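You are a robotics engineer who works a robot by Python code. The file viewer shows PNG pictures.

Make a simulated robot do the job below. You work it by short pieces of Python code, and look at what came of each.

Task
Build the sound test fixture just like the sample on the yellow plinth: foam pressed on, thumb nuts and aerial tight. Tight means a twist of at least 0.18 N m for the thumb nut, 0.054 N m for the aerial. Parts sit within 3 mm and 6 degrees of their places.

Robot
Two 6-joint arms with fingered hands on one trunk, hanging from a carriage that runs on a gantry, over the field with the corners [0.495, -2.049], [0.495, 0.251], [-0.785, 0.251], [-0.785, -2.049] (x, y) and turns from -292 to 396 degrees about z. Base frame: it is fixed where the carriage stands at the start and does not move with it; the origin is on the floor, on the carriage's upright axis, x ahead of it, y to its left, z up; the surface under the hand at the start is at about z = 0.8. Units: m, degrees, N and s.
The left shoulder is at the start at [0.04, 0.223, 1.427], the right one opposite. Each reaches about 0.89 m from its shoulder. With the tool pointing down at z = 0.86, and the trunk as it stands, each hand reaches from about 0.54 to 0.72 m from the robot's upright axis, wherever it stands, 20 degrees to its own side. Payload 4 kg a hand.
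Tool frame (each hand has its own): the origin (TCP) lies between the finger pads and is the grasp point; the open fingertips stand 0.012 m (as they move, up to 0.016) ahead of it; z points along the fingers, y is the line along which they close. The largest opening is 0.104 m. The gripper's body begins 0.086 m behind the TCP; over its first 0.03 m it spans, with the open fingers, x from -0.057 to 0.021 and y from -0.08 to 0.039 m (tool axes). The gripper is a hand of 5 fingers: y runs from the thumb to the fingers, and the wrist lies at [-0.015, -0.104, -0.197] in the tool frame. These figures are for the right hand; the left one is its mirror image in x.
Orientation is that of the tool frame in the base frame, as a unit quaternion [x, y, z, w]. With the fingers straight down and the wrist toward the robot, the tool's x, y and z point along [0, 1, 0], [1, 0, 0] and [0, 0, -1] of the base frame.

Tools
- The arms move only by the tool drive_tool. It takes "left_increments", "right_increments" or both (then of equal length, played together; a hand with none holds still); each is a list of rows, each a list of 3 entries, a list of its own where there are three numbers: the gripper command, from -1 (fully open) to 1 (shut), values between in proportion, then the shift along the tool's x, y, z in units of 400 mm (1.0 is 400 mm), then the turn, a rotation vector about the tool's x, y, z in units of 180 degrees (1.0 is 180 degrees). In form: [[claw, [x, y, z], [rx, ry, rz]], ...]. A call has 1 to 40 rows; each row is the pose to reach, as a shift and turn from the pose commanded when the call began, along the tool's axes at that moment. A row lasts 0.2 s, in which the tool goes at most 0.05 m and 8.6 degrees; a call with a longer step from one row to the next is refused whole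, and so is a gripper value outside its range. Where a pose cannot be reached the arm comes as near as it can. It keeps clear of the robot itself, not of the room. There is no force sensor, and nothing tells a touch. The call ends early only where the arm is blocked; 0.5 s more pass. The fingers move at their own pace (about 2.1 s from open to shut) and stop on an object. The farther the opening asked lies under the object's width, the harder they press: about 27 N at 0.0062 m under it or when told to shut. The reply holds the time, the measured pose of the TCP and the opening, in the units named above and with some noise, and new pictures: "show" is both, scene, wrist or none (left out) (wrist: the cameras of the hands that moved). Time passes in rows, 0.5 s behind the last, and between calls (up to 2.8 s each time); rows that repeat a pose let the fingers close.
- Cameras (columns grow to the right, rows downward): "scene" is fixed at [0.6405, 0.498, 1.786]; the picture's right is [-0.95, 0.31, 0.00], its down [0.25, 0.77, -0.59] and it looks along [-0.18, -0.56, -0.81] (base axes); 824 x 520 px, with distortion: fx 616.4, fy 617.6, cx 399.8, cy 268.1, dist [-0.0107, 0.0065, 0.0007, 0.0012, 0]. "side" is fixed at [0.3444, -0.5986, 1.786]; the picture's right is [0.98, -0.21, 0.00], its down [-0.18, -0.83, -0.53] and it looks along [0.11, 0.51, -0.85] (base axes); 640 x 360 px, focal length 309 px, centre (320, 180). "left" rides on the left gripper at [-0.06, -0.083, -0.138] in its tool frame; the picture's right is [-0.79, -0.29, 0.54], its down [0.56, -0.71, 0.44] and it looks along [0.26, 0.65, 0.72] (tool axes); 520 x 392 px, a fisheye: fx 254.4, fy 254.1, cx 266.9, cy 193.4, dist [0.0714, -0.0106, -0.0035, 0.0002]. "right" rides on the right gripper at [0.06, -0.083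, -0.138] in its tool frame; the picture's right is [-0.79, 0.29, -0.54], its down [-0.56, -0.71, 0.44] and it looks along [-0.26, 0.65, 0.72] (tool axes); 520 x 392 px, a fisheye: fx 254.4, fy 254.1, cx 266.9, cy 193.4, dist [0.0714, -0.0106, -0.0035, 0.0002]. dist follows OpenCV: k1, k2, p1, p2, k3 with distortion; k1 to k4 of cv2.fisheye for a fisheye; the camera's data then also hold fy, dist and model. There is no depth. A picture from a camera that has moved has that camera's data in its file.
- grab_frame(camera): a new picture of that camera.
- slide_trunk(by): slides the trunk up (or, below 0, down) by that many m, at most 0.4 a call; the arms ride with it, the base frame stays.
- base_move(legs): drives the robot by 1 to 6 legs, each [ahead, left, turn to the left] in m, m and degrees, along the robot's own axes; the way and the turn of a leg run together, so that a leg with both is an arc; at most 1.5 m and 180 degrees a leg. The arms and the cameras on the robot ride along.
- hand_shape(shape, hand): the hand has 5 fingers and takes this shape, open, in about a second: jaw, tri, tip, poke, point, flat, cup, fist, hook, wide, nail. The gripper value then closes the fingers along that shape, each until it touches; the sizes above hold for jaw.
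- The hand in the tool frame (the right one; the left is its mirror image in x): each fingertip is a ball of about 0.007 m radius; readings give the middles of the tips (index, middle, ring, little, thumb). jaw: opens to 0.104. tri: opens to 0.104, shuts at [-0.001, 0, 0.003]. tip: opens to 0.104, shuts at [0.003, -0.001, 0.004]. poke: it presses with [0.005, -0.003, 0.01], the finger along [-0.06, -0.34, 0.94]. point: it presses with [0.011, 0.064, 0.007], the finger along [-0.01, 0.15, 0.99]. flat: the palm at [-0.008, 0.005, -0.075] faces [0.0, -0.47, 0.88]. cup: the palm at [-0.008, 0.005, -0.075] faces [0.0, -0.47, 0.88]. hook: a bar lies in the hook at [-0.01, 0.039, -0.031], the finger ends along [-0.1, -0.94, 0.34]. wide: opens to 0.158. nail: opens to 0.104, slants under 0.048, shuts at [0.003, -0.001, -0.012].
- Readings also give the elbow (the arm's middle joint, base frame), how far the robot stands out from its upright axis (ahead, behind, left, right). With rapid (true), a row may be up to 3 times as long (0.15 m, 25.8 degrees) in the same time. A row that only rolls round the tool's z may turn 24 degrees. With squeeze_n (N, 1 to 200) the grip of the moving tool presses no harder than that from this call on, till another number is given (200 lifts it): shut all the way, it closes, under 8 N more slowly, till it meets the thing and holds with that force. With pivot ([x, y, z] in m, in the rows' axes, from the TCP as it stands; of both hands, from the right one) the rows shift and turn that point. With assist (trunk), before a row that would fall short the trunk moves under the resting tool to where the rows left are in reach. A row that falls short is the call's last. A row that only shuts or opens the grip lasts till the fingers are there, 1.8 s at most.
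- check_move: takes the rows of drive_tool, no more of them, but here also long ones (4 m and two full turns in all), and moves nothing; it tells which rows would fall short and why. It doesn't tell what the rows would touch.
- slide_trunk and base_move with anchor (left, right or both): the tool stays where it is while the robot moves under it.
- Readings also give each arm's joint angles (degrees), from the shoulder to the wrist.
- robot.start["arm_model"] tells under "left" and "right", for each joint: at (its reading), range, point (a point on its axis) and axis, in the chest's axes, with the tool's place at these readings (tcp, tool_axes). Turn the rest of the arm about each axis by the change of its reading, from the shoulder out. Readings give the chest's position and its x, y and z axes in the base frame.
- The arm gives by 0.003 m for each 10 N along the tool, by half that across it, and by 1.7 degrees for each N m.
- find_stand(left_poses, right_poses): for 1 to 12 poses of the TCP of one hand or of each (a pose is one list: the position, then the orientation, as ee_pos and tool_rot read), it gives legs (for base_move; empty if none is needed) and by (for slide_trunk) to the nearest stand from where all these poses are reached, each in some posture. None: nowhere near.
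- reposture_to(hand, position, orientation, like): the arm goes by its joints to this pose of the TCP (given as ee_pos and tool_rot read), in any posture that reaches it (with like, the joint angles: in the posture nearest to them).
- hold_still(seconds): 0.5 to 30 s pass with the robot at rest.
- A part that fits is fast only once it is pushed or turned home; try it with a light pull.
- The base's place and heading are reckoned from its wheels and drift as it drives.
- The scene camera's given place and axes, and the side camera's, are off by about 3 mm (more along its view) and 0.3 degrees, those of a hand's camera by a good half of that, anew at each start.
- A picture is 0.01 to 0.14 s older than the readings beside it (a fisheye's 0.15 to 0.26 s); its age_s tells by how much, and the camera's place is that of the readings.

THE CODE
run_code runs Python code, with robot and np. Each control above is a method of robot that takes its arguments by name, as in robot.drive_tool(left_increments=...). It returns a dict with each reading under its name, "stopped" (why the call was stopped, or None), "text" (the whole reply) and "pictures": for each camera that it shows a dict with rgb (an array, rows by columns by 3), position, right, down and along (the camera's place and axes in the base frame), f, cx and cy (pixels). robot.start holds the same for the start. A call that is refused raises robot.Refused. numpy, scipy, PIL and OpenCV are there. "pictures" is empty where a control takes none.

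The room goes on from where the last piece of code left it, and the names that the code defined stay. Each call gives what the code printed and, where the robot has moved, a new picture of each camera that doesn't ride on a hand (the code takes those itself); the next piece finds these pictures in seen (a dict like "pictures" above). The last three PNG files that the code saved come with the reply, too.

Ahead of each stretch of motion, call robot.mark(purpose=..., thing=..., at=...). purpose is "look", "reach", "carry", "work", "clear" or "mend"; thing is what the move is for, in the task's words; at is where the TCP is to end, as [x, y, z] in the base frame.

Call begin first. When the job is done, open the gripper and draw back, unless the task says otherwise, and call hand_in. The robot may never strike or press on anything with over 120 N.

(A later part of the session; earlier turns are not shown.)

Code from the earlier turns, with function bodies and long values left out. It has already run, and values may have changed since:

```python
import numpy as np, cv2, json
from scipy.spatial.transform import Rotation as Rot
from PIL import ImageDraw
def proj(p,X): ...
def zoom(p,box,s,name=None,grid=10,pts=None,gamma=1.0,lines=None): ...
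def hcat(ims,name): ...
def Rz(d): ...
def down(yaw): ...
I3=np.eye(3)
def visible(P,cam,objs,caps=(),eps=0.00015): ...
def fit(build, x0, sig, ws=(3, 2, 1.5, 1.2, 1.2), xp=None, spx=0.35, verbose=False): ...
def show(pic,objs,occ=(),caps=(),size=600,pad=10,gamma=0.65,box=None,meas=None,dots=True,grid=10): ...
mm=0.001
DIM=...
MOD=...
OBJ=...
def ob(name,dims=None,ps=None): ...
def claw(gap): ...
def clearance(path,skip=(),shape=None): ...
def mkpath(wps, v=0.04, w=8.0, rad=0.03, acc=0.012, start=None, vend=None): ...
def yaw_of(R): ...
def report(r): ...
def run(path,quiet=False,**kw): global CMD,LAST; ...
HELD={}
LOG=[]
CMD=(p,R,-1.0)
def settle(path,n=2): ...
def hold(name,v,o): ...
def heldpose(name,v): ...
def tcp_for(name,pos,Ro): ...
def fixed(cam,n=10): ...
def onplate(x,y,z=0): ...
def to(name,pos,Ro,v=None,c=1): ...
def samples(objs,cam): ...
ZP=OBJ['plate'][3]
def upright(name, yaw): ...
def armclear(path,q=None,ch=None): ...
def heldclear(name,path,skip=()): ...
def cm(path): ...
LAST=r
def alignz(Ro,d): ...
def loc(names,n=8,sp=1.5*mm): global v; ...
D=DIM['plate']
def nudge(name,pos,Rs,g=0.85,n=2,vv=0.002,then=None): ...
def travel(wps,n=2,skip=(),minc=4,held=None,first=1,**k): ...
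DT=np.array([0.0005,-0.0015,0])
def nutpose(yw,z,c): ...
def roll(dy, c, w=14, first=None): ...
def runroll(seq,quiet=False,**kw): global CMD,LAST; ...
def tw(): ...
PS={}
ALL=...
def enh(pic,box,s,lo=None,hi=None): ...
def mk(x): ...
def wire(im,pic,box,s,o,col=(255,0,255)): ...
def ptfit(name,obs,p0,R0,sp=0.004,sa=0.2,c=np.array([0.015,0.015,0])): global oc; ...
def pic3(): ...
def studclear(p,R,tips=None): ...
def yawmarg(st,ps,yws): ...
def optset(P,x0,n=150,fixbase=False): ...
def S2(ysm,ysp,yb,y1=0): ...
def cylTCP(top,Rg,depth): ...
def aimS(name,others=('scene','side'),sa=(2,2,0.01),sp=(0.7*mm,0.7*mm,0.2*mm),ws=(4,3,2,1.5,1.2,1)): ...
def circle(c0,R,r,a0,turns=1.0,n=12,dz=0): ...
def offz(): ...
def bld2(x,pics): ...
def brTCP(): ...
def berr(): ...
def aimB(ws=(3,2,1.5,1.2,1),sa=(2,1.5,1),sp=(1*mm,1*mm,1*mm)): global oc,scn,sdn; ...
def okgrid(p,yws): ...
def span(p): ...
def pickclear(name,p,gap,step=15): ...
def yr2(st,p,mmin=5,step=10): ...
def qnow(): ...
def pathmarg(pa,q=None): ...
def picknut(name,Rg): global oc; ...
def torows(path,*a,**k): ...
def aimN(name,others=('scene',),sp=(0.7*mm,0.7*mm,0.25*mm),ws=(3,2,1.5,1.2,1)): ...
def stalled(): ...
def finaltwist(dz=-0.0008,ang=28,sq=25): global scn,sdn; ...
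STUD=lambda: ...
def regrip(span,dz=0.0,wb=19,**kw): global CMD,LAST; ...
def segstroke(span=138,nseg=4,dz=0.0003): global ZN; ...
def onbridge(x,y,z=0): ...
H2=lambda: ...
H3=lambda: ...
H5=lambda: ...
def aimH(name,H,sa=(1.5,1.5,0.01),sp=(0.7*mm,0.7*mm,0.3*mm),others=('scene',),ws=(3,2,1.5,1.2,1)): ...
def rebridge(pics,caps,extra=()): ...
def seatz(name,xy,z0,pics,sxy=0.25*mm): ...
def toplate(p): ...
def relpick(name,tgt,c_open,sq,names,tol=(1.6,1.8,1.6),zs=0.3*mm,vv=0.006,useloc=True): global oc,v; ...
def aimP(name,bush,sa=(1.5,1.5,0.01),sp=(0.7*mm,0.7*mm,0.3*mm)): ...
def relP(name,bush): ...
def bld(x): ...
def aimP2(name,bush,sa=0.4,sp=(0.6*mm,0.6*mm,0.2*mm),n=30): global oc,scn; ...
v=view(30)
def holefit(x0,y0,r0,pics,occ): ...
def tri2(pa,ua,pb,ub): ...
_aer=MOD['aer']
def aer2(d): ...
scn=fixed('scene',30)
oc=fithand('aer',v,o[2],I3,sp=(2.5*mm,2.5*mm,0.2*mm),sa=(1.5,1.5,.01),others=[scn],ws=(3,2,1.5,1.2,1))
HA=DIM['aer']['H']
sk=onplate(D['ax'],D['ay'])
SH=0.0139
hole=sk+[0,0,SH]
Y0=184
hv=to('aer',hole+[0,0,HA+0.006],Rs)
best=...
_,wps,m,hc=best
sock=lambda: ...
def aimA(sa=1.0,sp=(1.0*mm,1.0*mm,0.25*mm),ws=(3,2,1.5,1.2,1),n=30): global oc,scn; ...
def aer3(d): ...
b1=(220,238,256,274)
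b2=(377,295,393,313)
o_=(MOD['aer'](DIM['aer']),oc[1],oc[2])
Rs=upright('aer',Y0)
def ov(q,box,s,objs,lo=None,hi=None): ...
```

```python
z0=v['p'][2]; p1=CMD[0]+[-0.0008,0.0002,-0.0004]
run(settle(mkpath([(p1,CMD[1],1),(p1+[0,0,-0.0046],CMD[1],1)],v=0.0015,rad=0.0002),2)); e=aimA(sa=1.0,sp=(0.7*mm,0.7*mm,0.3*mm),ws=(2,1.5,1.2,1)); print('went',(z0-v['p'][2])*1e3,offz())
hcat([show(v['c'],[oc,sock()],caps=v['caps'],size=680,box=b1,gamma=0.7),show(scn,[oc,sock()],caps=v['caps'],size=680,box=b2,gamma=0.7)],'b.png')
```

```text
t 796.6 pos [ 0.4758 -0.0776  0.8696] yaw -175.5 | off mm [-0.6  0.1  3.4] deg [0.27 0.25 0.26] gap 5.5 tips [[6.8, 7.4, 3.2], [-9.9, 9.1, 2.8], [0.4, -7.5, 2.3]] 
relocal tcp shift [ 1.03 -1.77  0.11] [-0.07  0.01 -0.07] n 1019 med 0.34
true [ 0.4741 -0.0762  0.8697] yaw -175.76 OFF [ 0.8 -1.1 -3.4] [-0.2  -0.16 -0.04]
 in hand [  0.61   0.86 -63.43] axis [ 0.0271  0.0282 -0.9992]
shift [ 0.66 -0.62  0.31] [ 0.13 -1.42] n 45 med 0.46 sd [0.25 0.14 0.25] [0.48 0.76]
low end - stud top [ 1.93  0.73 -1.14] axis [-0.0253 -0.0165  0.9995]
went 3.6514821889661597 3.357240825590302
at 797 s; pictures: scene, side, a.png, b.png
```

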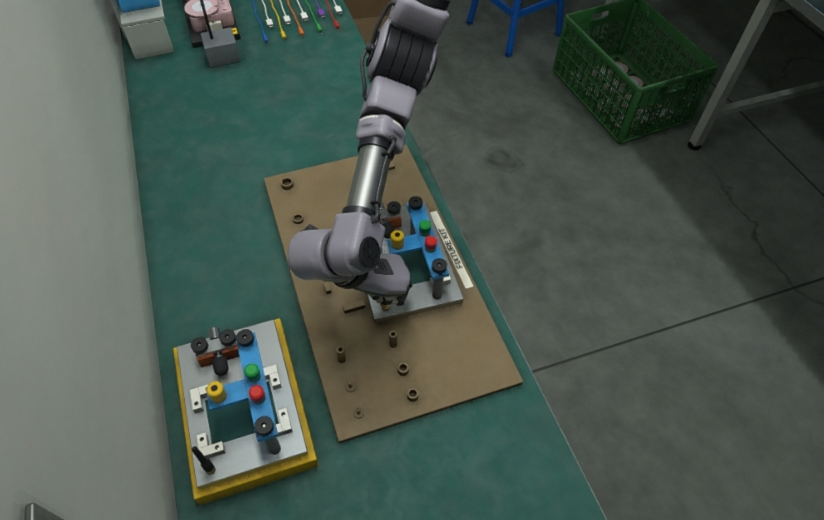

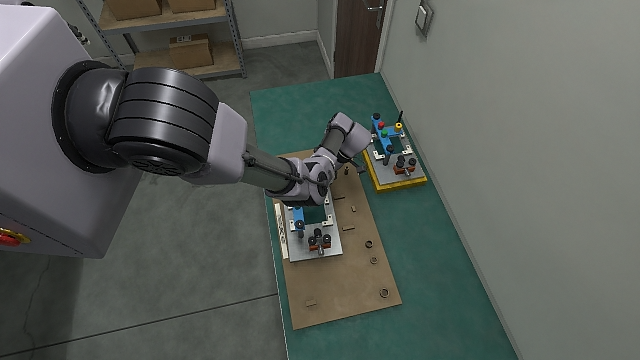

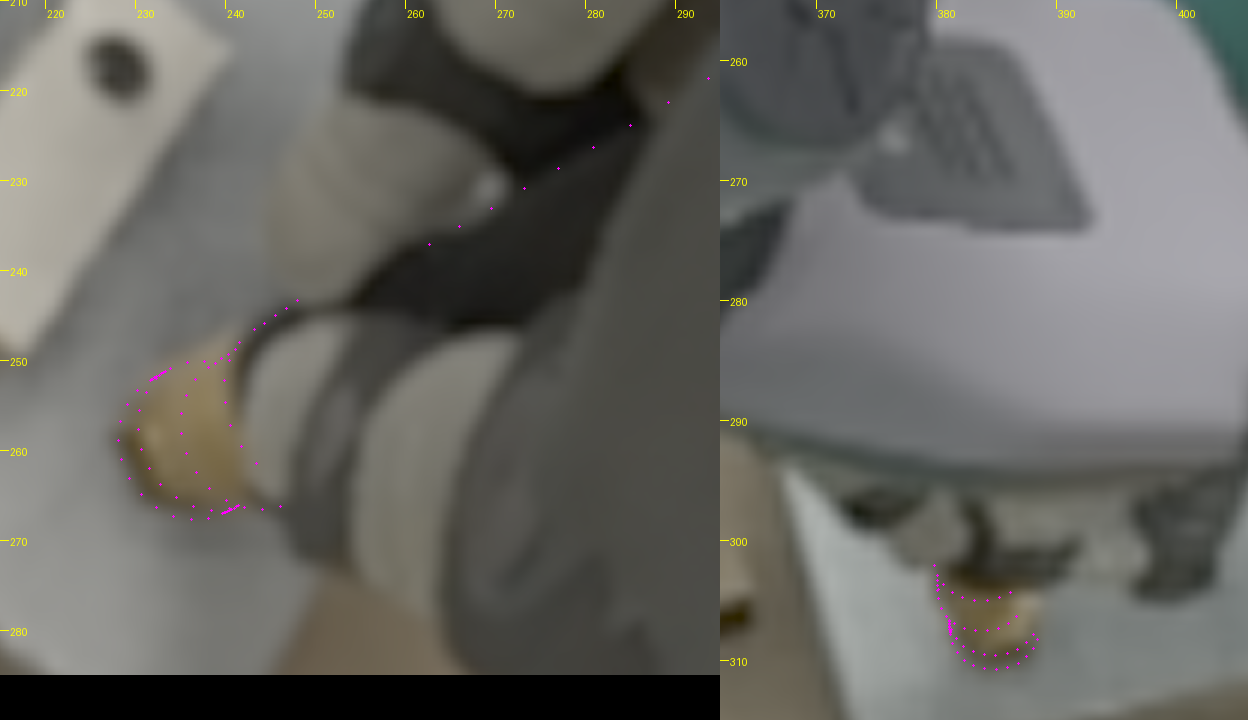

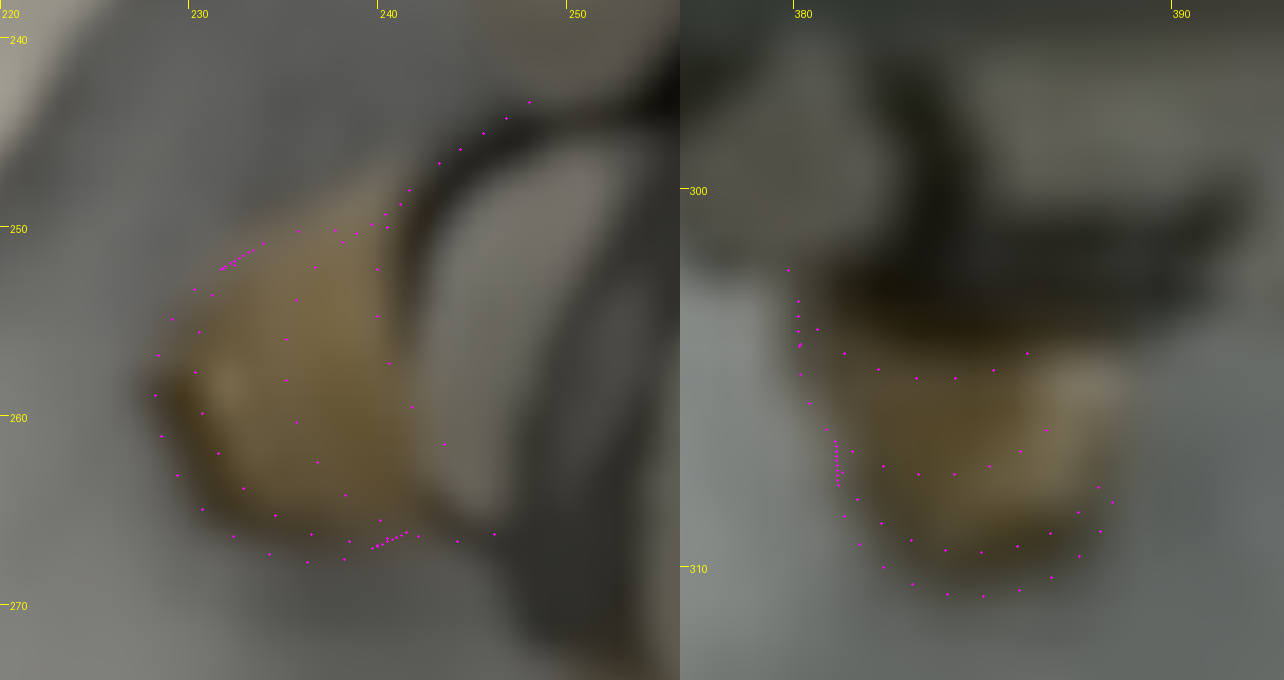

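```python
loc([k for k in ALL if k!='aer'],60); scn=fixed('scene',80); sdn=fixed('side',60); vA=v; scnA=scn
b3=(220,225,275,280); b4=(372,290,398,316)
hcat([enh(v['c'],b3,13,lo=10,hi=110),enh(scn,b4,27,lo=10,hi=150)],'a.png')
print(proj(sdn,hole[None]))
for z in (0,0.004,0.008,0.013,0.02,0.03):
    print(z,proj(v['c'],(sk+[0,0,z])[None]).round(1),proj(scn,(sk+[0,0,z])[None]).round(1), proj(scn,(sk+[0.002,0.0066,z])[None]).round(1))
```

```text
relocal tcp shift [ 1.03 -1.76  0.1 ] [-0.07  0.01 -0.07] n 1021 med 0.34
true [ 0.4741 -0.0762  0.8697] yaw -175.76 OFF [ 0.8 -1.1 -3.4] [-0.2  -0.16 -0.04]
[[323.1305 189.0942]]
0 [[235.9 259.6]] [[384.9 307.7]] [[384.9 310.9]]
0.004 [[238.1 258.4]] [[384.8 306.5]] [[384.9 309.7]]
0.008 [[240.4 257.1]] [[384.8 305.3]] [[384.8 308.6]]
0.013 [[243.4 255.5]] [[384.7 303.8]] [[384.8 307.1]]
0.02 [[247.8 253.1]] [[384.6 301.8]] [[384.7 305. ]]
0.03 [[254.6 249.4]] [[384.5 298.7]] [[384.6 302. ]]
at 797 s; pictures: a.png
```

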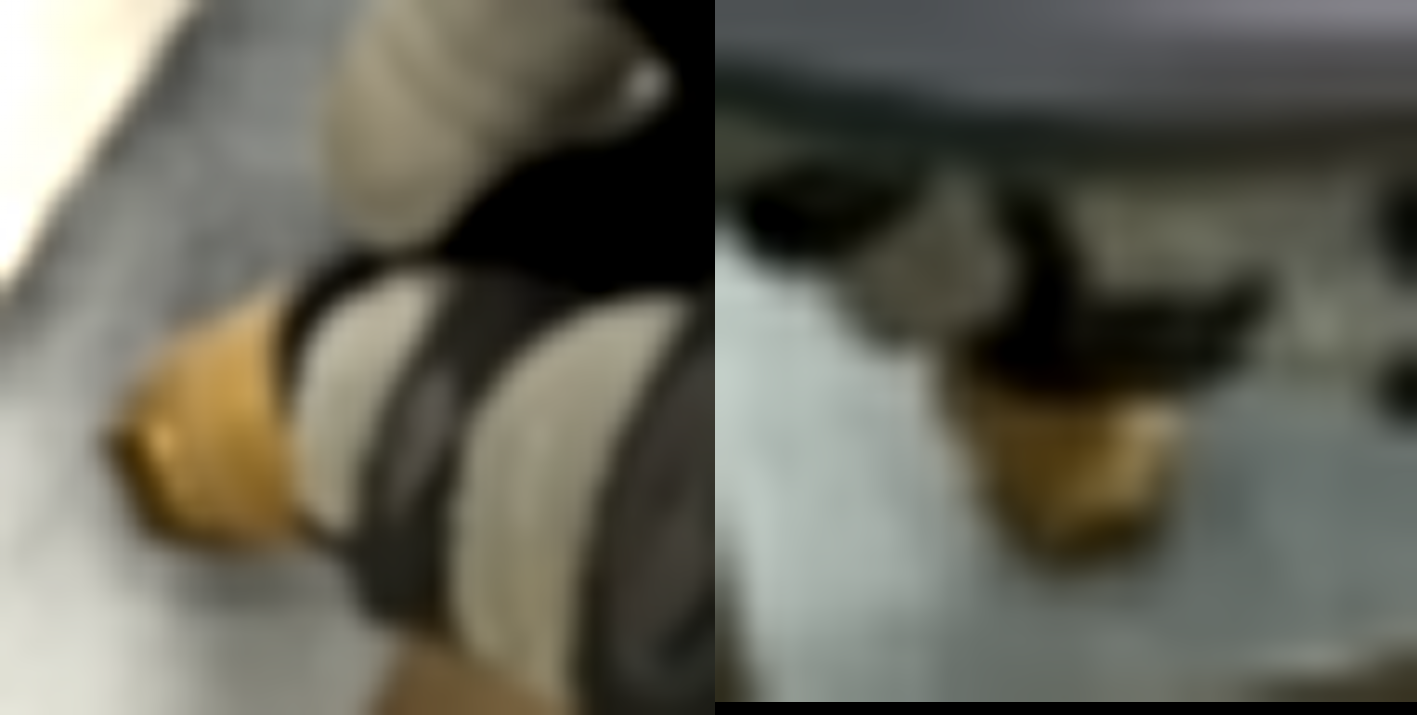

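```python
AX=sk.copy(); print('axis in hand',(v['R'].T@(np.r_[AX[:2],v['p'][2]-0.0035]-v['p'])*1e3).round(1),'TCP over plate',(v['p'][2]-ZP)*1e3)
OFFP=np.array([1.3,-0.5,-2.6])*mm; OFFR=I3; NOFF=np.array([-0.0012,0.0008,0]); CUR='aer'
w=nutpose(185,ZP+0.0375,1); print(((w[0]-CMD[0])*1e3).round(1))
for yend in (25,15):
    pa=[nutpose(y,ZP+0.030,claw(0.022)) for y in range(185,yend-1,-10)]; print(cm(pa)[:90],pathmarg(pa)[:2],clearance([(p-OFFP-R@DT,R,c) for p,R,c in pa],('plate',)))
robot.mark(purpose='work',thing='aerial',at=[AX[0],AX[1],ZP+0.030])
run(mkpath([w],v=0.002,w=2),quiet=True)
runroll(roll(-165,1,w=12)+[(-165,1)]*2)
loc([k for k in ALL if k!='aer'],30); scn=fixed('scene',40); sdn=fixed('side',40)
print('axis in hand',(v['R'].T@(np.r_[AX[:2],v['p'][2]-0.0035]-v['p'])*1e3).round(1),'TCP over plate',(v['p'][2]-ZP)*1e3)
oA=(MOD['aer'](DIM['aer']),I3,sk+[0,0,0.0085+HA])
hcat([show(v['c'],[oA,sock()],caps=v['caps'],size=720,box=(215,210,295,285),gamma=0.55),show(scn,[oA,sock()],caps=v['caps'],size=720,box=(362,262,408,316),gamma=0.55)],'a.png')
```

```text
axis in hand [-0.9  0.4  3.5] TCP over plate 38.98022047802841
[ 1.   0.4 -0.7]
every row is in reach (16.9, 17.1) {'L2': np.float64(4.9), 'bridge': np.float64(17.3), 'yel': np.float64(26.9)}
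every row is in reach (15.2, 17.1) {'L2': np.float64(4.9), 'bridge': np.float64(17.3), 'yel': np.float64(26.9)}
t 801.2 pos [ 0.4741 -0.0755  0.8653] yaw 20.0 | off mm [ 1.8 -0.5 -0.3] deg [-0.07 -0.09  0.04] gap 6.3 tips [[6.8, 7.4, 3.2], [-9.9, 9.1, 2.8], [0.2, -8.2, 1.2]] 
relocal tcp shift [ 1.46 -1.53 -0.53] [-0.   -0.15 -0.02] n 538 med 0.32
true [ 0.4729 -0.0743  0.8664] yaw 19.96 OFF [ 0.9 -0.6 -0.8] [0.11 0.06 0.04]
axis in hand [-1.2  0.4  3.5] TCP over plate 35.68729977301266
at 801 s; pictures: scene, side, a.png
```

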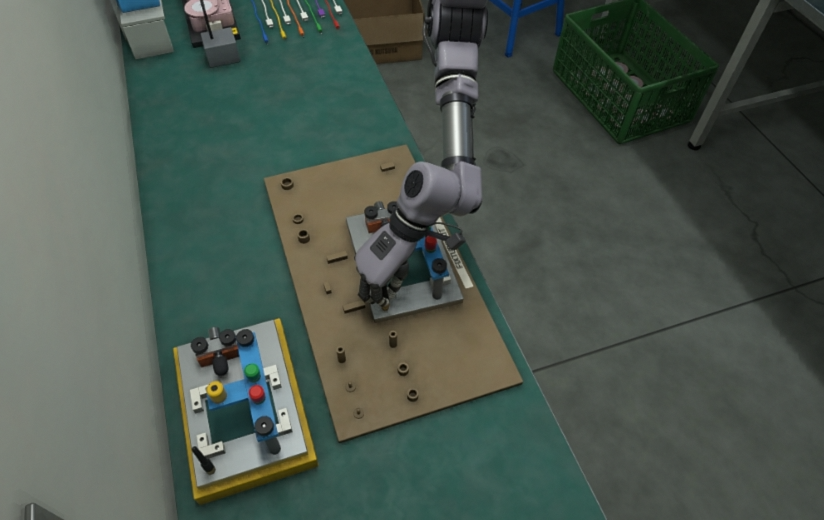

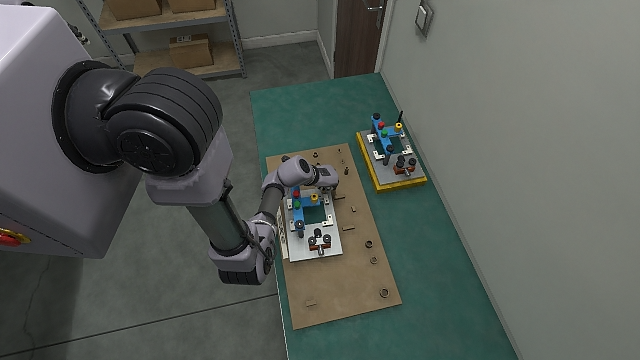

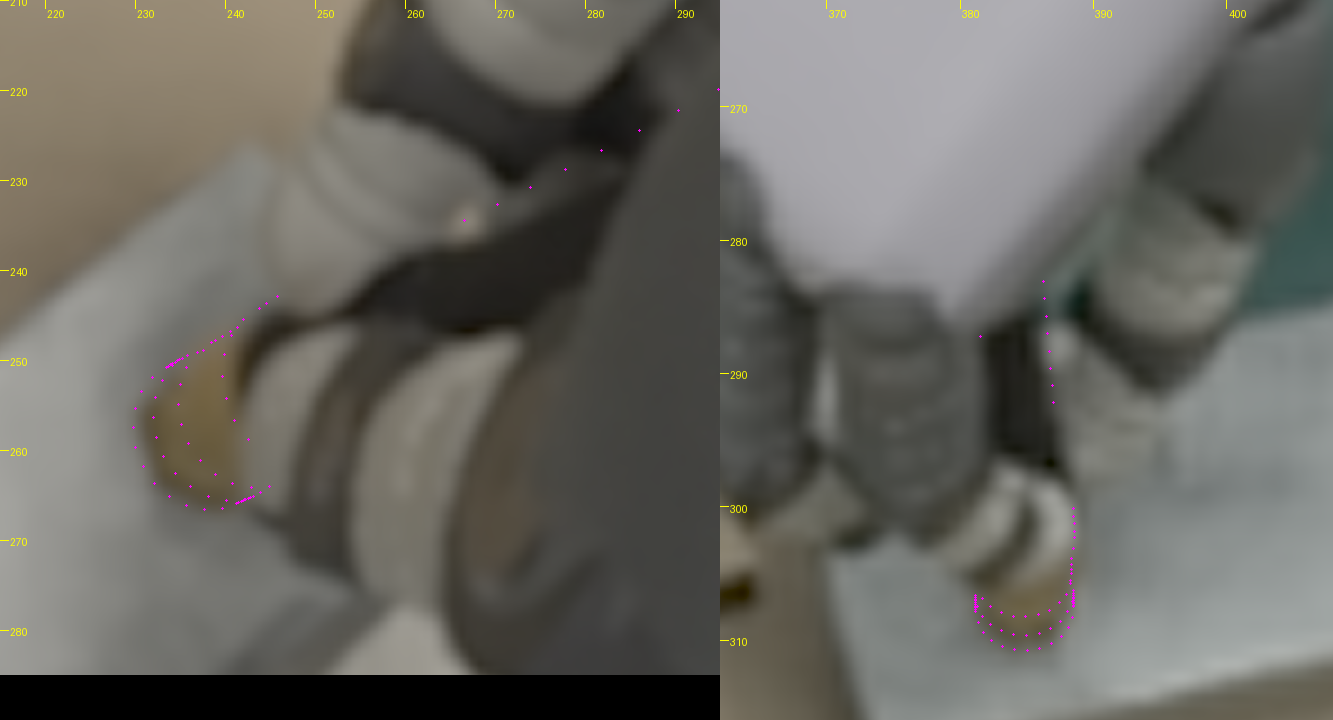

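```python
z0=v['p'][2]
run(settle(mkpath([(CMD[0]+[0,0,-0.003],CMD[1],1)],v=0.0015),2))
def lookA(zl,n=25):
    global scn,oA
    loc([k for k in ALL if k!='aer'],n); scn=fixed('scene',n+10)
    print('axis in hand',(v['R'].T@(np.r_[AX[:2],v['p'][2]-0.0035]-v['p'])*1e3).round(1),'TCP over plate %.1f'%((v['p'][2]-ZP)*1e3))
    oA=(MOD['aer'](DIM['aer']),I3,np.r_[AX[:2],ZP+zl+HA])
    hcat([show(v['c'],[oA,sock()],caps=v['caps'],size=720,box=(220,215,290,280),gamma=0.55),show(scn,[oA,sock()],caps=v['caps'],size=720,box=(367,275,403,316),gamma=0.55)],'a.png')
DIM['aer'].update(hc=0.0115); lookA(0.007); print('went',(z0-v['p'][2])*1e3)
```

```text
t 802.2 pos [ 0.473  -0.0759  0.8649] yaw 20.0 | off mm [ 0.7 -0.9  2.3] deg [-0.13 -0.19  0.04] gap 5.8 tips [[6.8, 7.4, 3.2], [-9.9, 9.1, 2.8], [0.7, -9.5, 2.4]] 
relocal tcp shift [ 1.02 -2.29 -1.13] [-0.06 -0.09  0.01] n 532 med 0.30
true [ 0.4734 -0.0742  0.8644] yaw 19.96 OFF [ 0.5 -0.8 -1.8] [0.26 0.22 0.04]
axis in hand [-1.2 -0.1  3.5] TCP over plate 33.7
went 2.0029648718751236
at 802 s; pictures: scene, side, a.png
```

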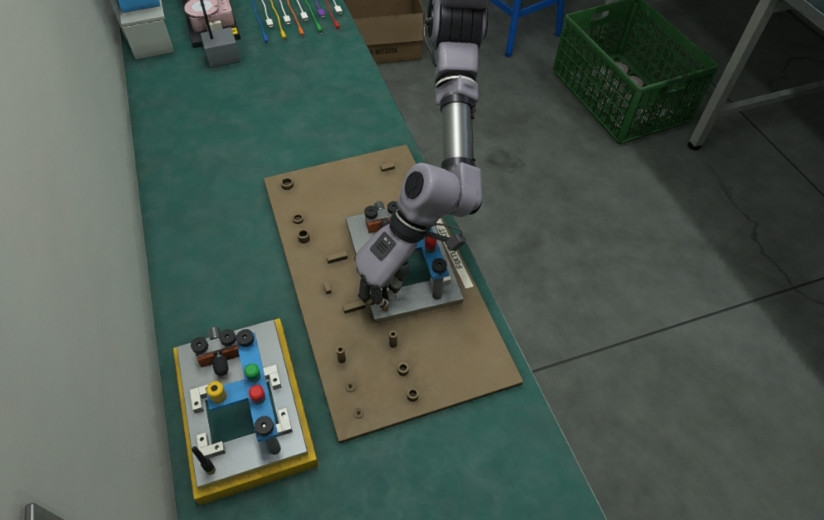

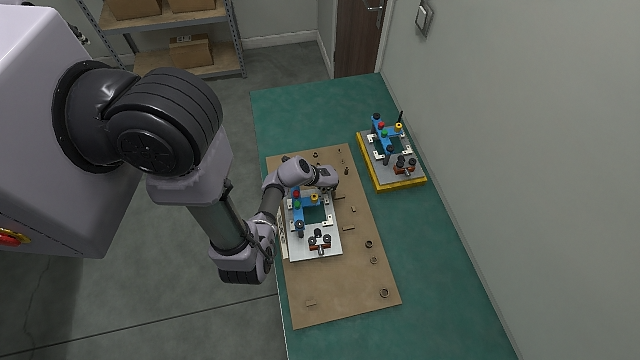

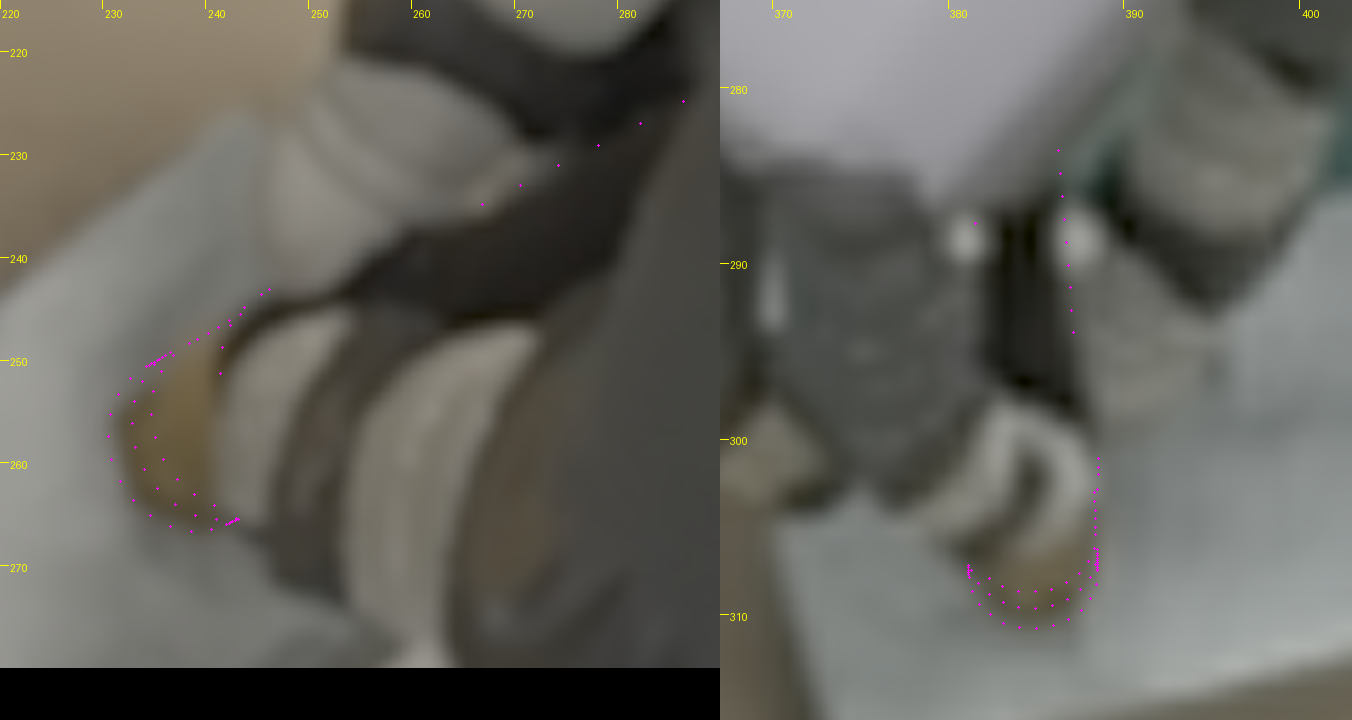

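```python
z0=v['p'][2]
run([(CMD[0]+[0,0,-0.001],CMD[1],1),(CMD[0]+[0,0,-0.002],CMD[1],1)],quiet=True)
runroll(roll(-35,1,w=10)+[(-35,1)]*2); lookA(0.007); print('went',(z0-v['p'][2])*1e3)
```

```text
t 804.5 pos [ 0.4748 -0.074   0.8645] yaw -15.0 | off mm [ 1.6 -0.4  3.9] deg [-0.09 -0.07  0.05] gap 5.6 tips [[5.8, 6.4, 2.9], [-9.9, 9.1, 2.8], [-0.3, -9.3, 1.6]] 
relocal tcp shift [ 0.74 -0.83 -0.74] [ 0.36  0.49 -0.05] n 396 med 0.28
true [ 0.4749 -0.0739  0.8643] yaw -15.10 OFF [-0.4 -0.6 -3.7] [-0.2  -0.39  0.1 ]
axis in hand [-1.7 -0.8  3.5] TCP over plate 33.6
went 0.07635174917164367
at 805 s; pictures: scene, side, a.png
```

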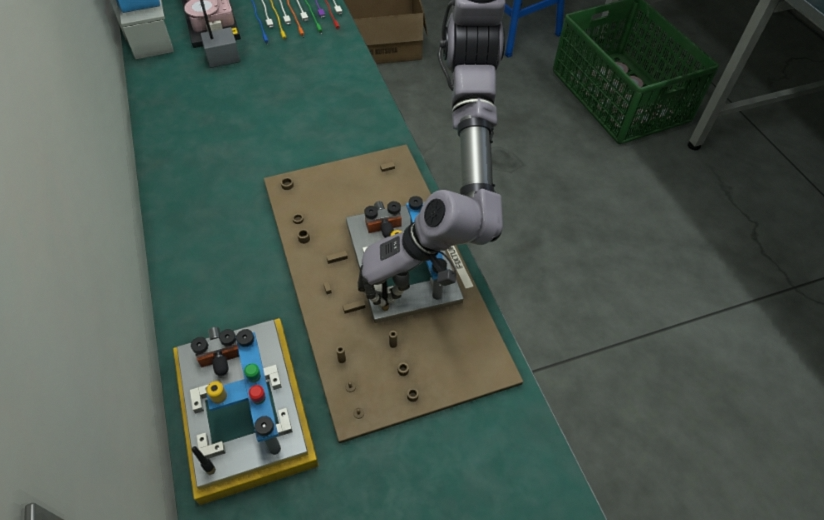

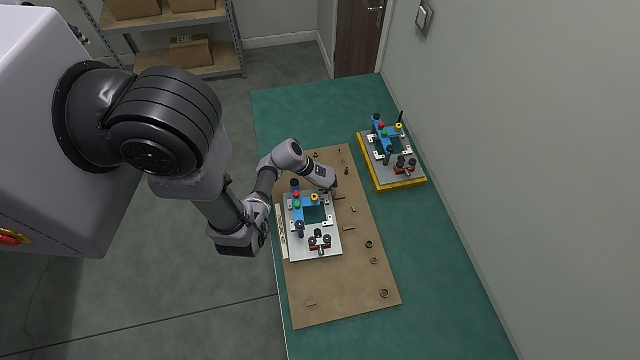

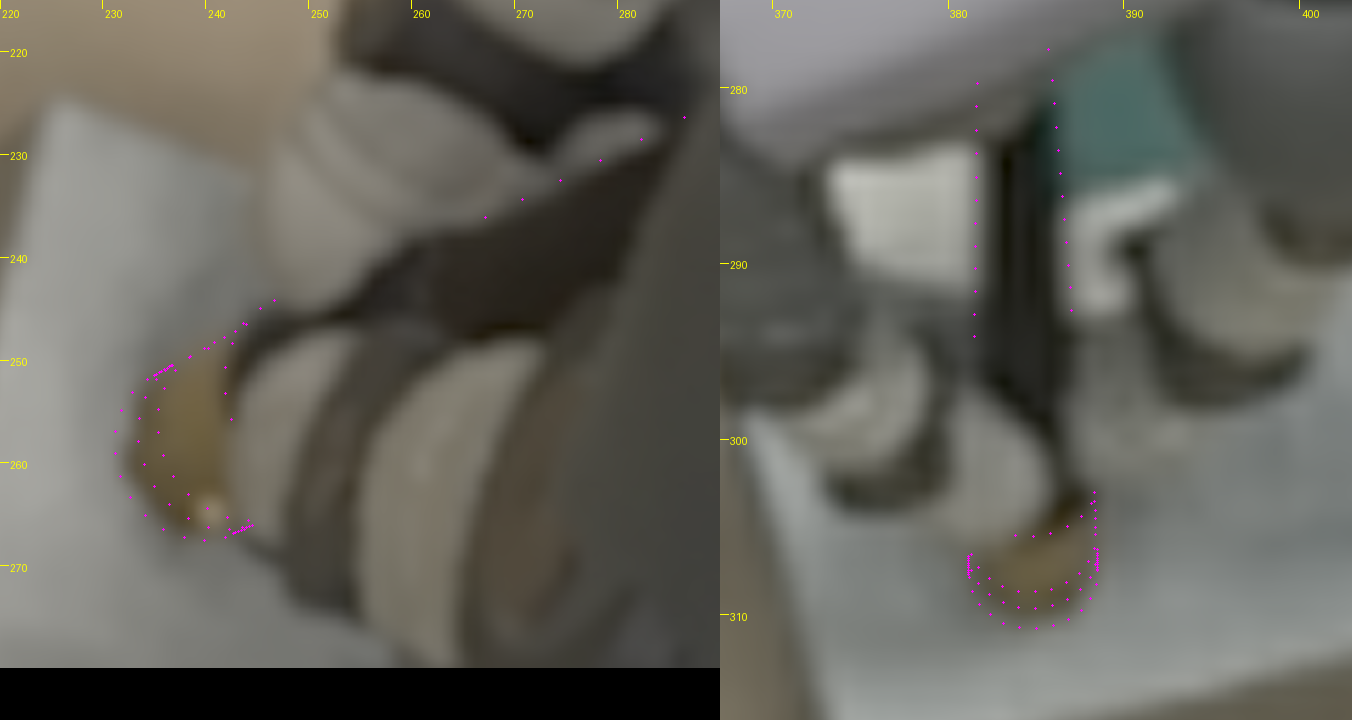

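```python
CO=claw(0.024); NOFF=np.array([-0.0013,0.0,0]); OFFP=np.array([0.8,-0.6,-1.6])*mm; OFFR=I3
w=nutpose(-15,ZP+0.0305,CO); print(((w[0]-CMD[0])*1e3).round(1))
run([(CMD[0],CMD[1],CO),w,w],quiet=True)
def aerz(zl,n=25,pic=True):
    global scn
    import io,contextlib
    with contextlib.redirect_stdout(io.StringIO()): 
        o=(OFFP.copy(),OFFR.copy()); loc([k for k in ALL if k!='aer'],n); globals().update(OFFP=o[0],OFFR=o[1])
    scn=fixed('scene',n); pr=MOD['aer'](DIM['aer']); occ=[ob(k) for k in OBJ if k!='aer']; out=[]
    for pics in ([v['c']],[scn]):
        x,inf=fit(lambda x:[(q,[(pr,I3,np.array([AX[0]+x[0],AX[1]+x[1],ZP+zl+HA+x[2]]))],occ,v['caps']) for q in pics],np.zeros(3),[0.15*mm,0.15*mm,1.5*mm],(2,1.5,1.2,1)); out.append((round((zl+x[2])*1e3,2),round(inf['sd'][2]*1e3,2),inf['n']))
    a=v['R'].T@(np.r_[AX[:2],v['p'][2]-0.0035]-v['p'])
    print('low end over plate: hand',out[0],'scene',out[1],'| axis',(a[:2]*1e3).round(1),'TCP %.1f'%((v['p'][2]-ZP)*1e3),'lag %.2f'%((yaw_of(v['R'])-yaw_of(CMD[1])+180)%360-180),'tw',tw())
    if pic:
        oA=(pr,I3,np.r_[AX[:2],ZP+out[0][0]*mm+HA])
        hcat([show(v['c'],[oA,sock()],caps=v['caps'],size=720,box=(220,215,290,280),gamma=0.55),show(scn,[oA,sock()],caps=v['caps'],size=720,box=(367,275,403,316),gamma=0.55)],'a.png')
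    return out[0][0]*mm
ZA=aerz(0.007); AZ=[ZA]
```

```text
[ 0.3 -0.2 -1. ]
low end over plate: hand (np.float64(6.85), np.float64(0.3), 35) scene (np.float64(7.21), np.float64(0.48), 66) | axis [-2.2  1. ] TCP 30.3 lag -0.18 tw -1.6
at 807 s; pictures: scene, side, a.png
```

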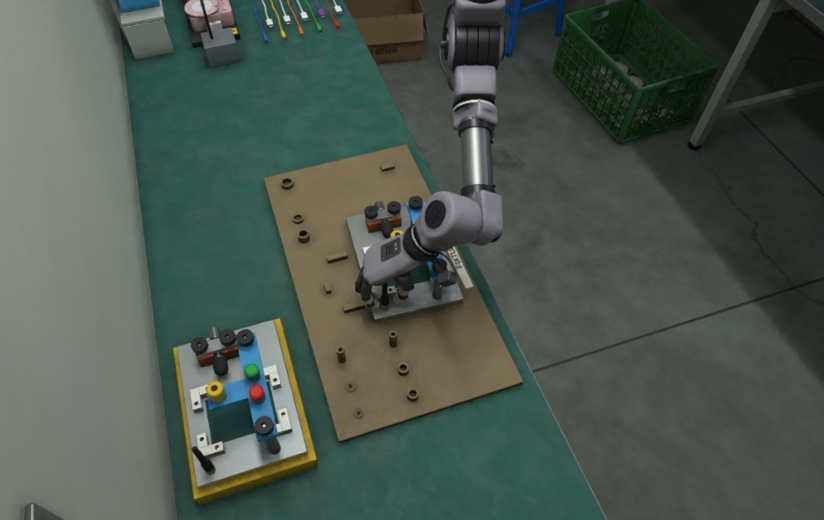

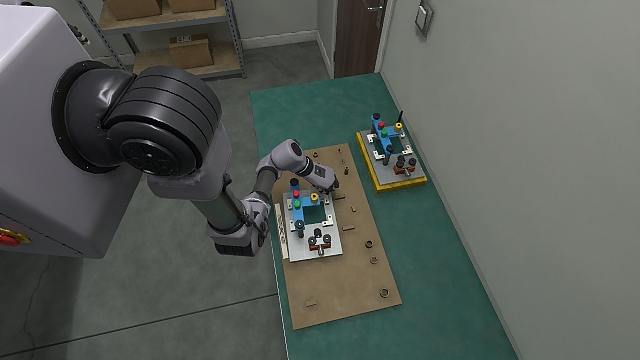

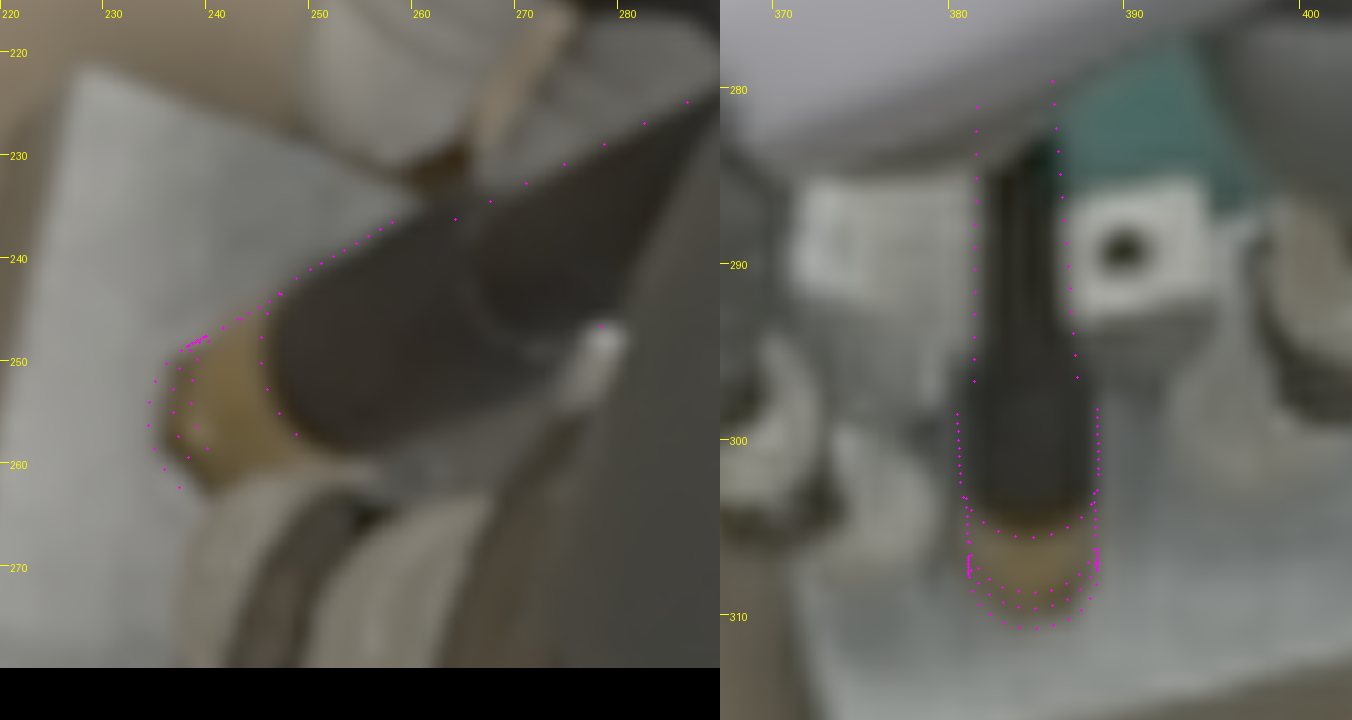

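```python
def cycleA(span,dz=0.0,wb=19,wf=14,**kw):
    global CMD,LAST
    pv=NOFF-DT; p0,R0,_=CMD; sh=[0,0,float(dz/0.4)]
    rows=[[float(CO),sh,[0,0,float(-y/180)]] for y,c in roll(span,CO,w=wb)]+[[1.0,sh,[0,0,float(-span/180)]]]
    rows+=[[1.0,sh,[0,0,float(-(span+y)/180)]] for y,c in roll(-span,1,w=wf)]+[[1.0,sh,[0,0,0]],[float(CO),sh,[0,0,0]]]
    r=robot.drive_tool(right_increments=rows,pivot=pv.tolist(),**kw); LAST=r; CMD=(p0+R0@np.array([0,0,dz]),R0,CO); LOG.append((CMD,r)); report(r)
    if r['stopped']: print(r['text'][:300]); raise RuntimeError('stopped')
pa=[nutpose(y,ZP+0.029,CO) for y in range(-15,186,10)]; print(pathmarg(pa)[:2],clearance([(p-OFFP-R@DT,R,c) for p,R,c in pa],('plate',)))
cycleA(180,0.0,squeeze_n=10); ZA=aerz(ZA-0.0002); AZ.append(ZA)
```

```text
(12.1, 17.1) {'L2': np.float64(3.9), 'bridge': np.float64(12.5), 'yel': np.float64(24.6)}
t 814.9 pos [ 0.4738 -0.0729  0.8605] yaw -15.0 | off mm [0.3 0.9 0.9] deg [-0.21  0.27  0.05] gap 24.5 tips [[7.3, 19.1, 3.6], [-10.9, 20.2, 3.7], [0.1, -19.8, 2.8]] 
low end over plate: hand (np.float64(6.39), np.float64(0.3), 37) scene (np.float64(7.04), np.float64(0.47), 73) | axis [-2.1  0.6] TCP 30.5 lag -0.11 tw -1.9
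at 815 s; pictures: scene, side, a.png
```

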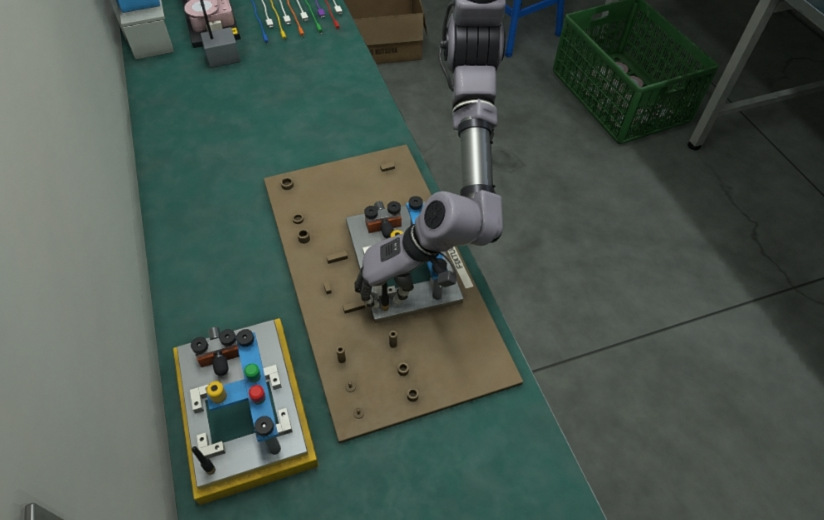

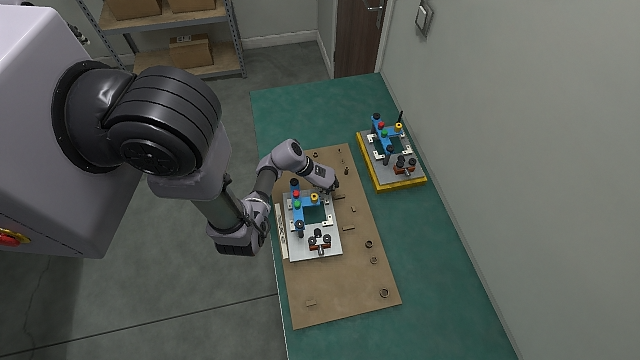

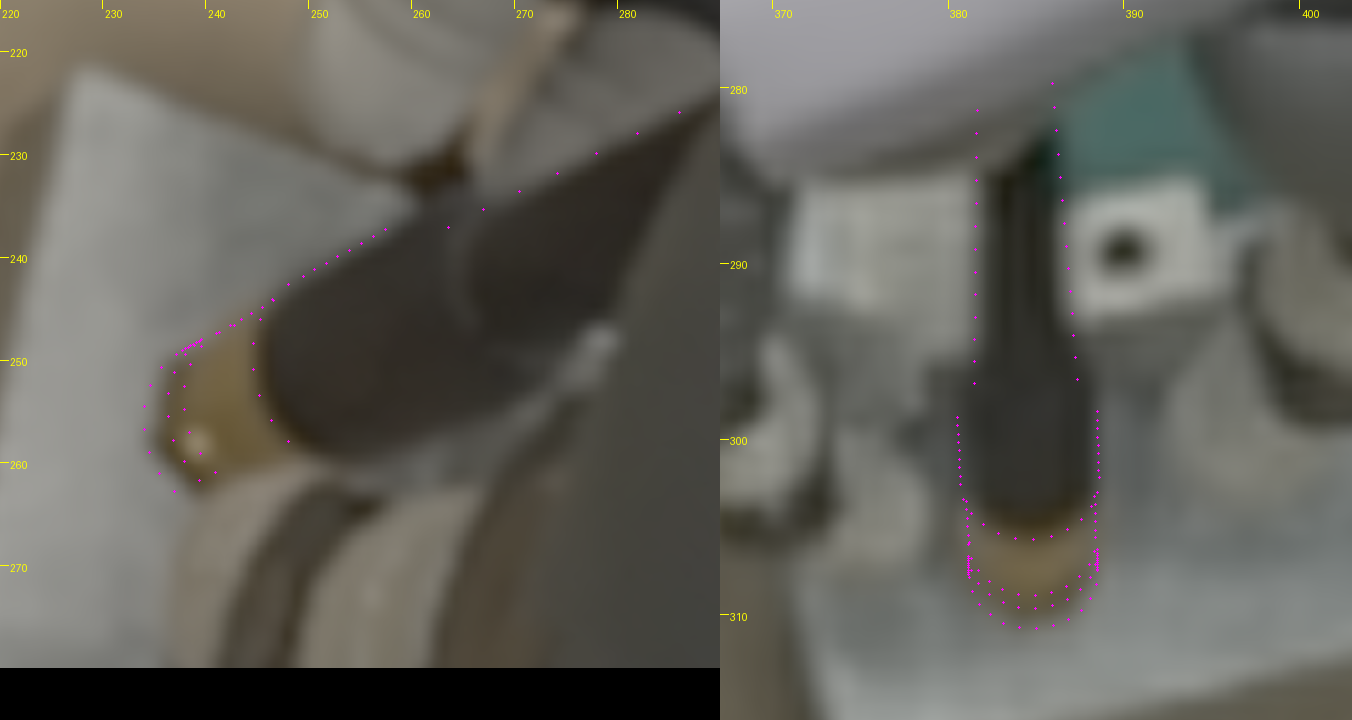

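```python
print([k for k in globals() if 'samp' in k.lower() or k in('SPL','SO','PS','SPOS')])
scn=fixed('scene',80)
hcat([zoom(scn,(196,454,220,478),28,gamma=0.7),zoom(scn,(373,293,397,317),28,gamma=0.7)],'a.png')
```

```text
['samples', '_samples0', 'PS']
at 815 s; pictures: a.png
```

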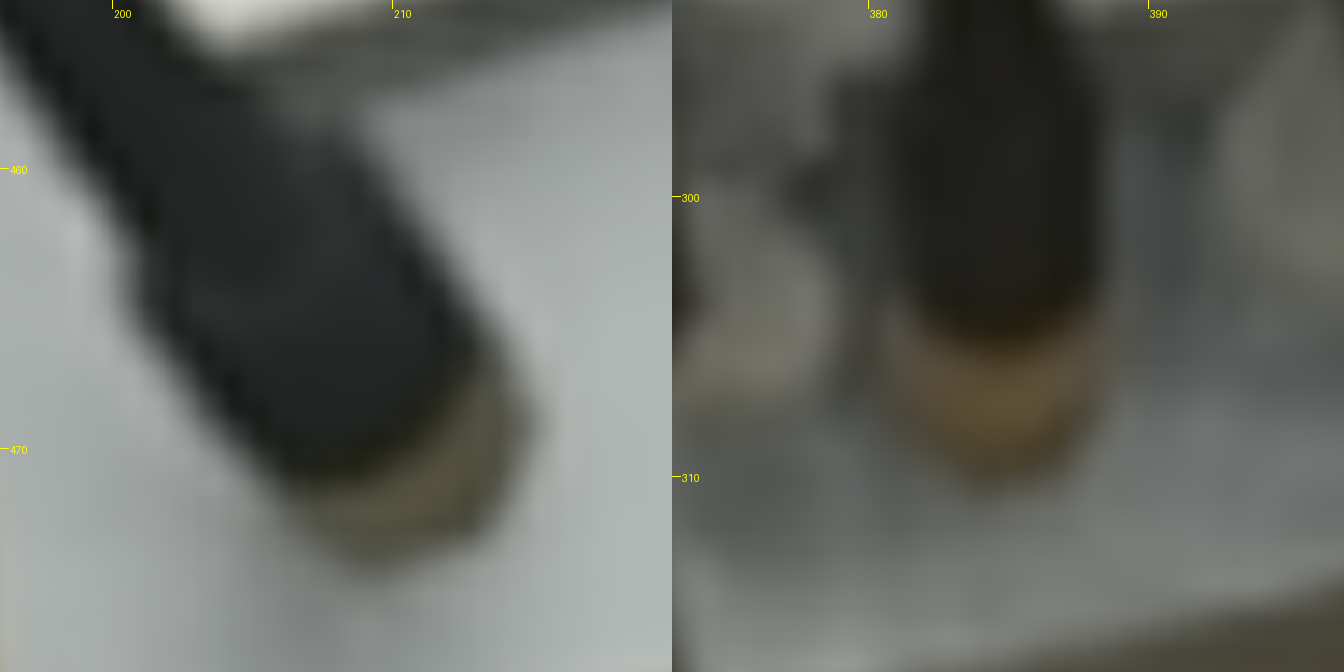

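```python
print(PS)
from scipy.ndimage import map_coordinates
def band(q,base,r=0.0068):
    # near-side generator of the cylinder, colour against height
    n=q['position'][:2]-base[:2]; n=n/np.linalg.norm(n); zs=np.arange(-0.008,0.034,0.001); out=[]
    for da in (-0.35,0,0.35):
        m=Rz(np.degrees(da))[:2,:2]@n; P=np.c_[np.tile(base[:2]+r*m,(len(zs),1)),base[2]+zs]; uv=proj(q,P)
        out.append(np.stack([map_coordinates(q['f32'][...,c],[uv[:,1],uv[:,0]],order=1) for c in range(3)],1))
    return zs,np.mean(out,0)
try:
    ps=np.array(PS,float); sb=ps[:3]+Rz(ps[3])@np.array([D['ax'],D['ay'],0]); print(sb,proj(scn,sb[None]))
    for nm,b_ in (('sample',sb),('ours',sk)):
        zs,c=band(scn,b_); print(nm); print(' '.join('%d:%d/%d'%(z*1e3,a[0],a[2]) for z,a in zip(zs.round(4),c)))
except Exception as e: print('ERR',e)
```

```text
{'L1yo': (array([ 0.5332, -0.0455,  0.8279]), np.float64(-5.499212631938747)), 'L1xi': (array([ 0.5115, -0.0236,  0.8279]), np.float64(-95.49921263193876)), 'L2yo': (array([0.3249, 0.0348, 0.8282]), np.float64(6.60516729255312)), 'L2xi': (array([0.2991, 0.0517, 0.8282]), np.float64(-83.39483270744688)), 'L2dg': (array([0.3199, 0.0509, 0.8282]), np.float64(51.605167292553126)), 'L3yi': (array([0.6105, 0.1668, 0.8162]), np.float64(18.997594893163946)), 'L4yo': (array([0.4986, 0.178 , 0.8153]), np.float64(29.922097845946244)), 'L4xi': (array([0.4683, 0.1833, 0.8153]), np.float64(-60.07790215405375)), 'L4dg': (array([0.4876, 0.1907, 0.8153]), np.float64(74.92209784594628)), 'Ayi': (array([ 0.4477, -0.1987,  0.8445]), np.float64(90.0813592694928)), 'Byo': (array([ 0.3401, -0.1791,  0.8445]), np.float64(-179.91864073050724)), 'Bdg': (array([ 0.3433, -0.1956,  0.8445]), np.float64(-134.9186407305072)), 'Cxi': (array([ 0.34  , -0.1214,  0.8445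]), np.float64(0.08135926949277916)), 'Dyo': (array([ 0.4673, -0.1172,  0.8445]), np.float64(0.0813592694928112))}
ERR float() argument must be a string or a real number, not 'dict'
at 815 s; pictures: none, as the robot has not moved
```

```python
import re
for k,val in list(globals().items()):
    try:
        if isinstance(val,(list,tuple,np.ndarray)) and 3<=len(val)<=8:
            a=np.array([x for x in val if not isinstance(x,str)],float).ravel()
            if 3<=len(a)<=8 and 0.7<a[0]<0.83 and -0.1<a[1]<0.15: print(k,a)
        elif isinstance(val,dict):
            for kk,vv_ in val.items():
                if isinstance(vv_,(list,tuple,np.ndarray)) and 3<=len(vv_)<=8:
                    a=np.array([x for x in vv_ if not isinstance(x,str)],float).ravel()
                    if 3<=len(a)<=8 and 0.7<a[0]<0.86 and -0.12<a[1]<0.16: print(k,kk,a)
    except Exception: pass
```

```text
SW nM [ 0.717  -0.0232  0.9492]
SW nP [0.7187 0.1271 0.9477]
SW nF [ 0.7961 -0.0622  0.9001]
SW nN [ 0.7487 -0.0625  0.9014]
SW g [0.7184 0.0409 0.956 ]
SW r [0.7183 0.0775 0.9559]
SW y [0.7742 0.0558 0.9621]
SW aer [0.817  0.129  0.9447]
SW PA [ 0.8408 -0.1036  0.8493]
SW LDa [0.819  0.0861 0.8715]
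SW LDb [0.7987 0.1061 0.8716]
SW LAa [0.8208 0.0218 0.8667]
at 815 s; pictures: none, as the robot has not moved
```

```python
pr=MOD['aer'](DIM['aer']); sdn=fixed('side',60); t0=np.array([0.817,0.129,0.9447])
x,inf=fit(lambda x:[(q,[(pr[:2],I3,t0+x),([dict(pr[2],e='s')],I3,t0+x)],[],()) for q in (scn,)],np.zeros(3),[3*mm,3*mm,0.2*mm],(3,2,1.5,1.2,1)); print(t0+x,inf['n'],inf['med'])
sb=np.r_[(t0+x)[:2],0.851]
for nm,b_ in (('sample',sb),('ours',sk)):
    zs,c=band(scn,b_); print(nm); print(' '.join('%d:%d/%d'%(round(z*1e3),a[0],a[2]) for z,a in zip(zs.round(4),c)))
show(scn,[(pr,I3,t0+x),(MOD['sock'](0),I3,sb+[0,0,SH])],size=700,pad=6).save('a.png')
```

```text
[0.8162 0.1269 0.9447] 50 0.06717818550600783
sample
-8:126/128 -7:123/125 -6:118/119 -5:111/111 -4:102/101 -3:92/89 -2:80/76 -1:69/63 0:61/53 1:56/46 2:51/40 3:50/37 4:50/36 5:50/35 6:51/34 7:50/34 8:48/33 9:45/30 10:40/27 11:35/23 12:29/18 13:24/16 14:20/13 15:17/12 16:15/11 17:13/11 18:13/12 19:14/13 20:14/14 21:14/15 22:14/15 23:14/16 24:14/16 25:15/16 26:15/16 27:15/17 28:15/17 29:15/17 30:16/17 31:16/18 32:16/18 33:17/18
ours
-8:82/82 -7:80/79 -6:77/76 -5:74/73 -4:72/70 -3:69/66 -2:67/63 -1:64/58 0:59/52 1:54/44 2:49/37 3:46/31 4:46/28 5:45/25 6:45/23 7:48/23 8:50/24 9:53/25 10:54/26 11:55/26 12:56/27 13:56/27 14:53/25 15:50/24 16:46/22 17:40/18 18:33/14 19:26/10 20:22/8 21:19/7 22:16/7 23:14/7 24:14/7 25:14/8 26:13/9 27:13/10 28:13/10 29:13/10 30:13/10 31:13/10 32:13/10 33:13/10
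at 815 s; pictures: a.png
```

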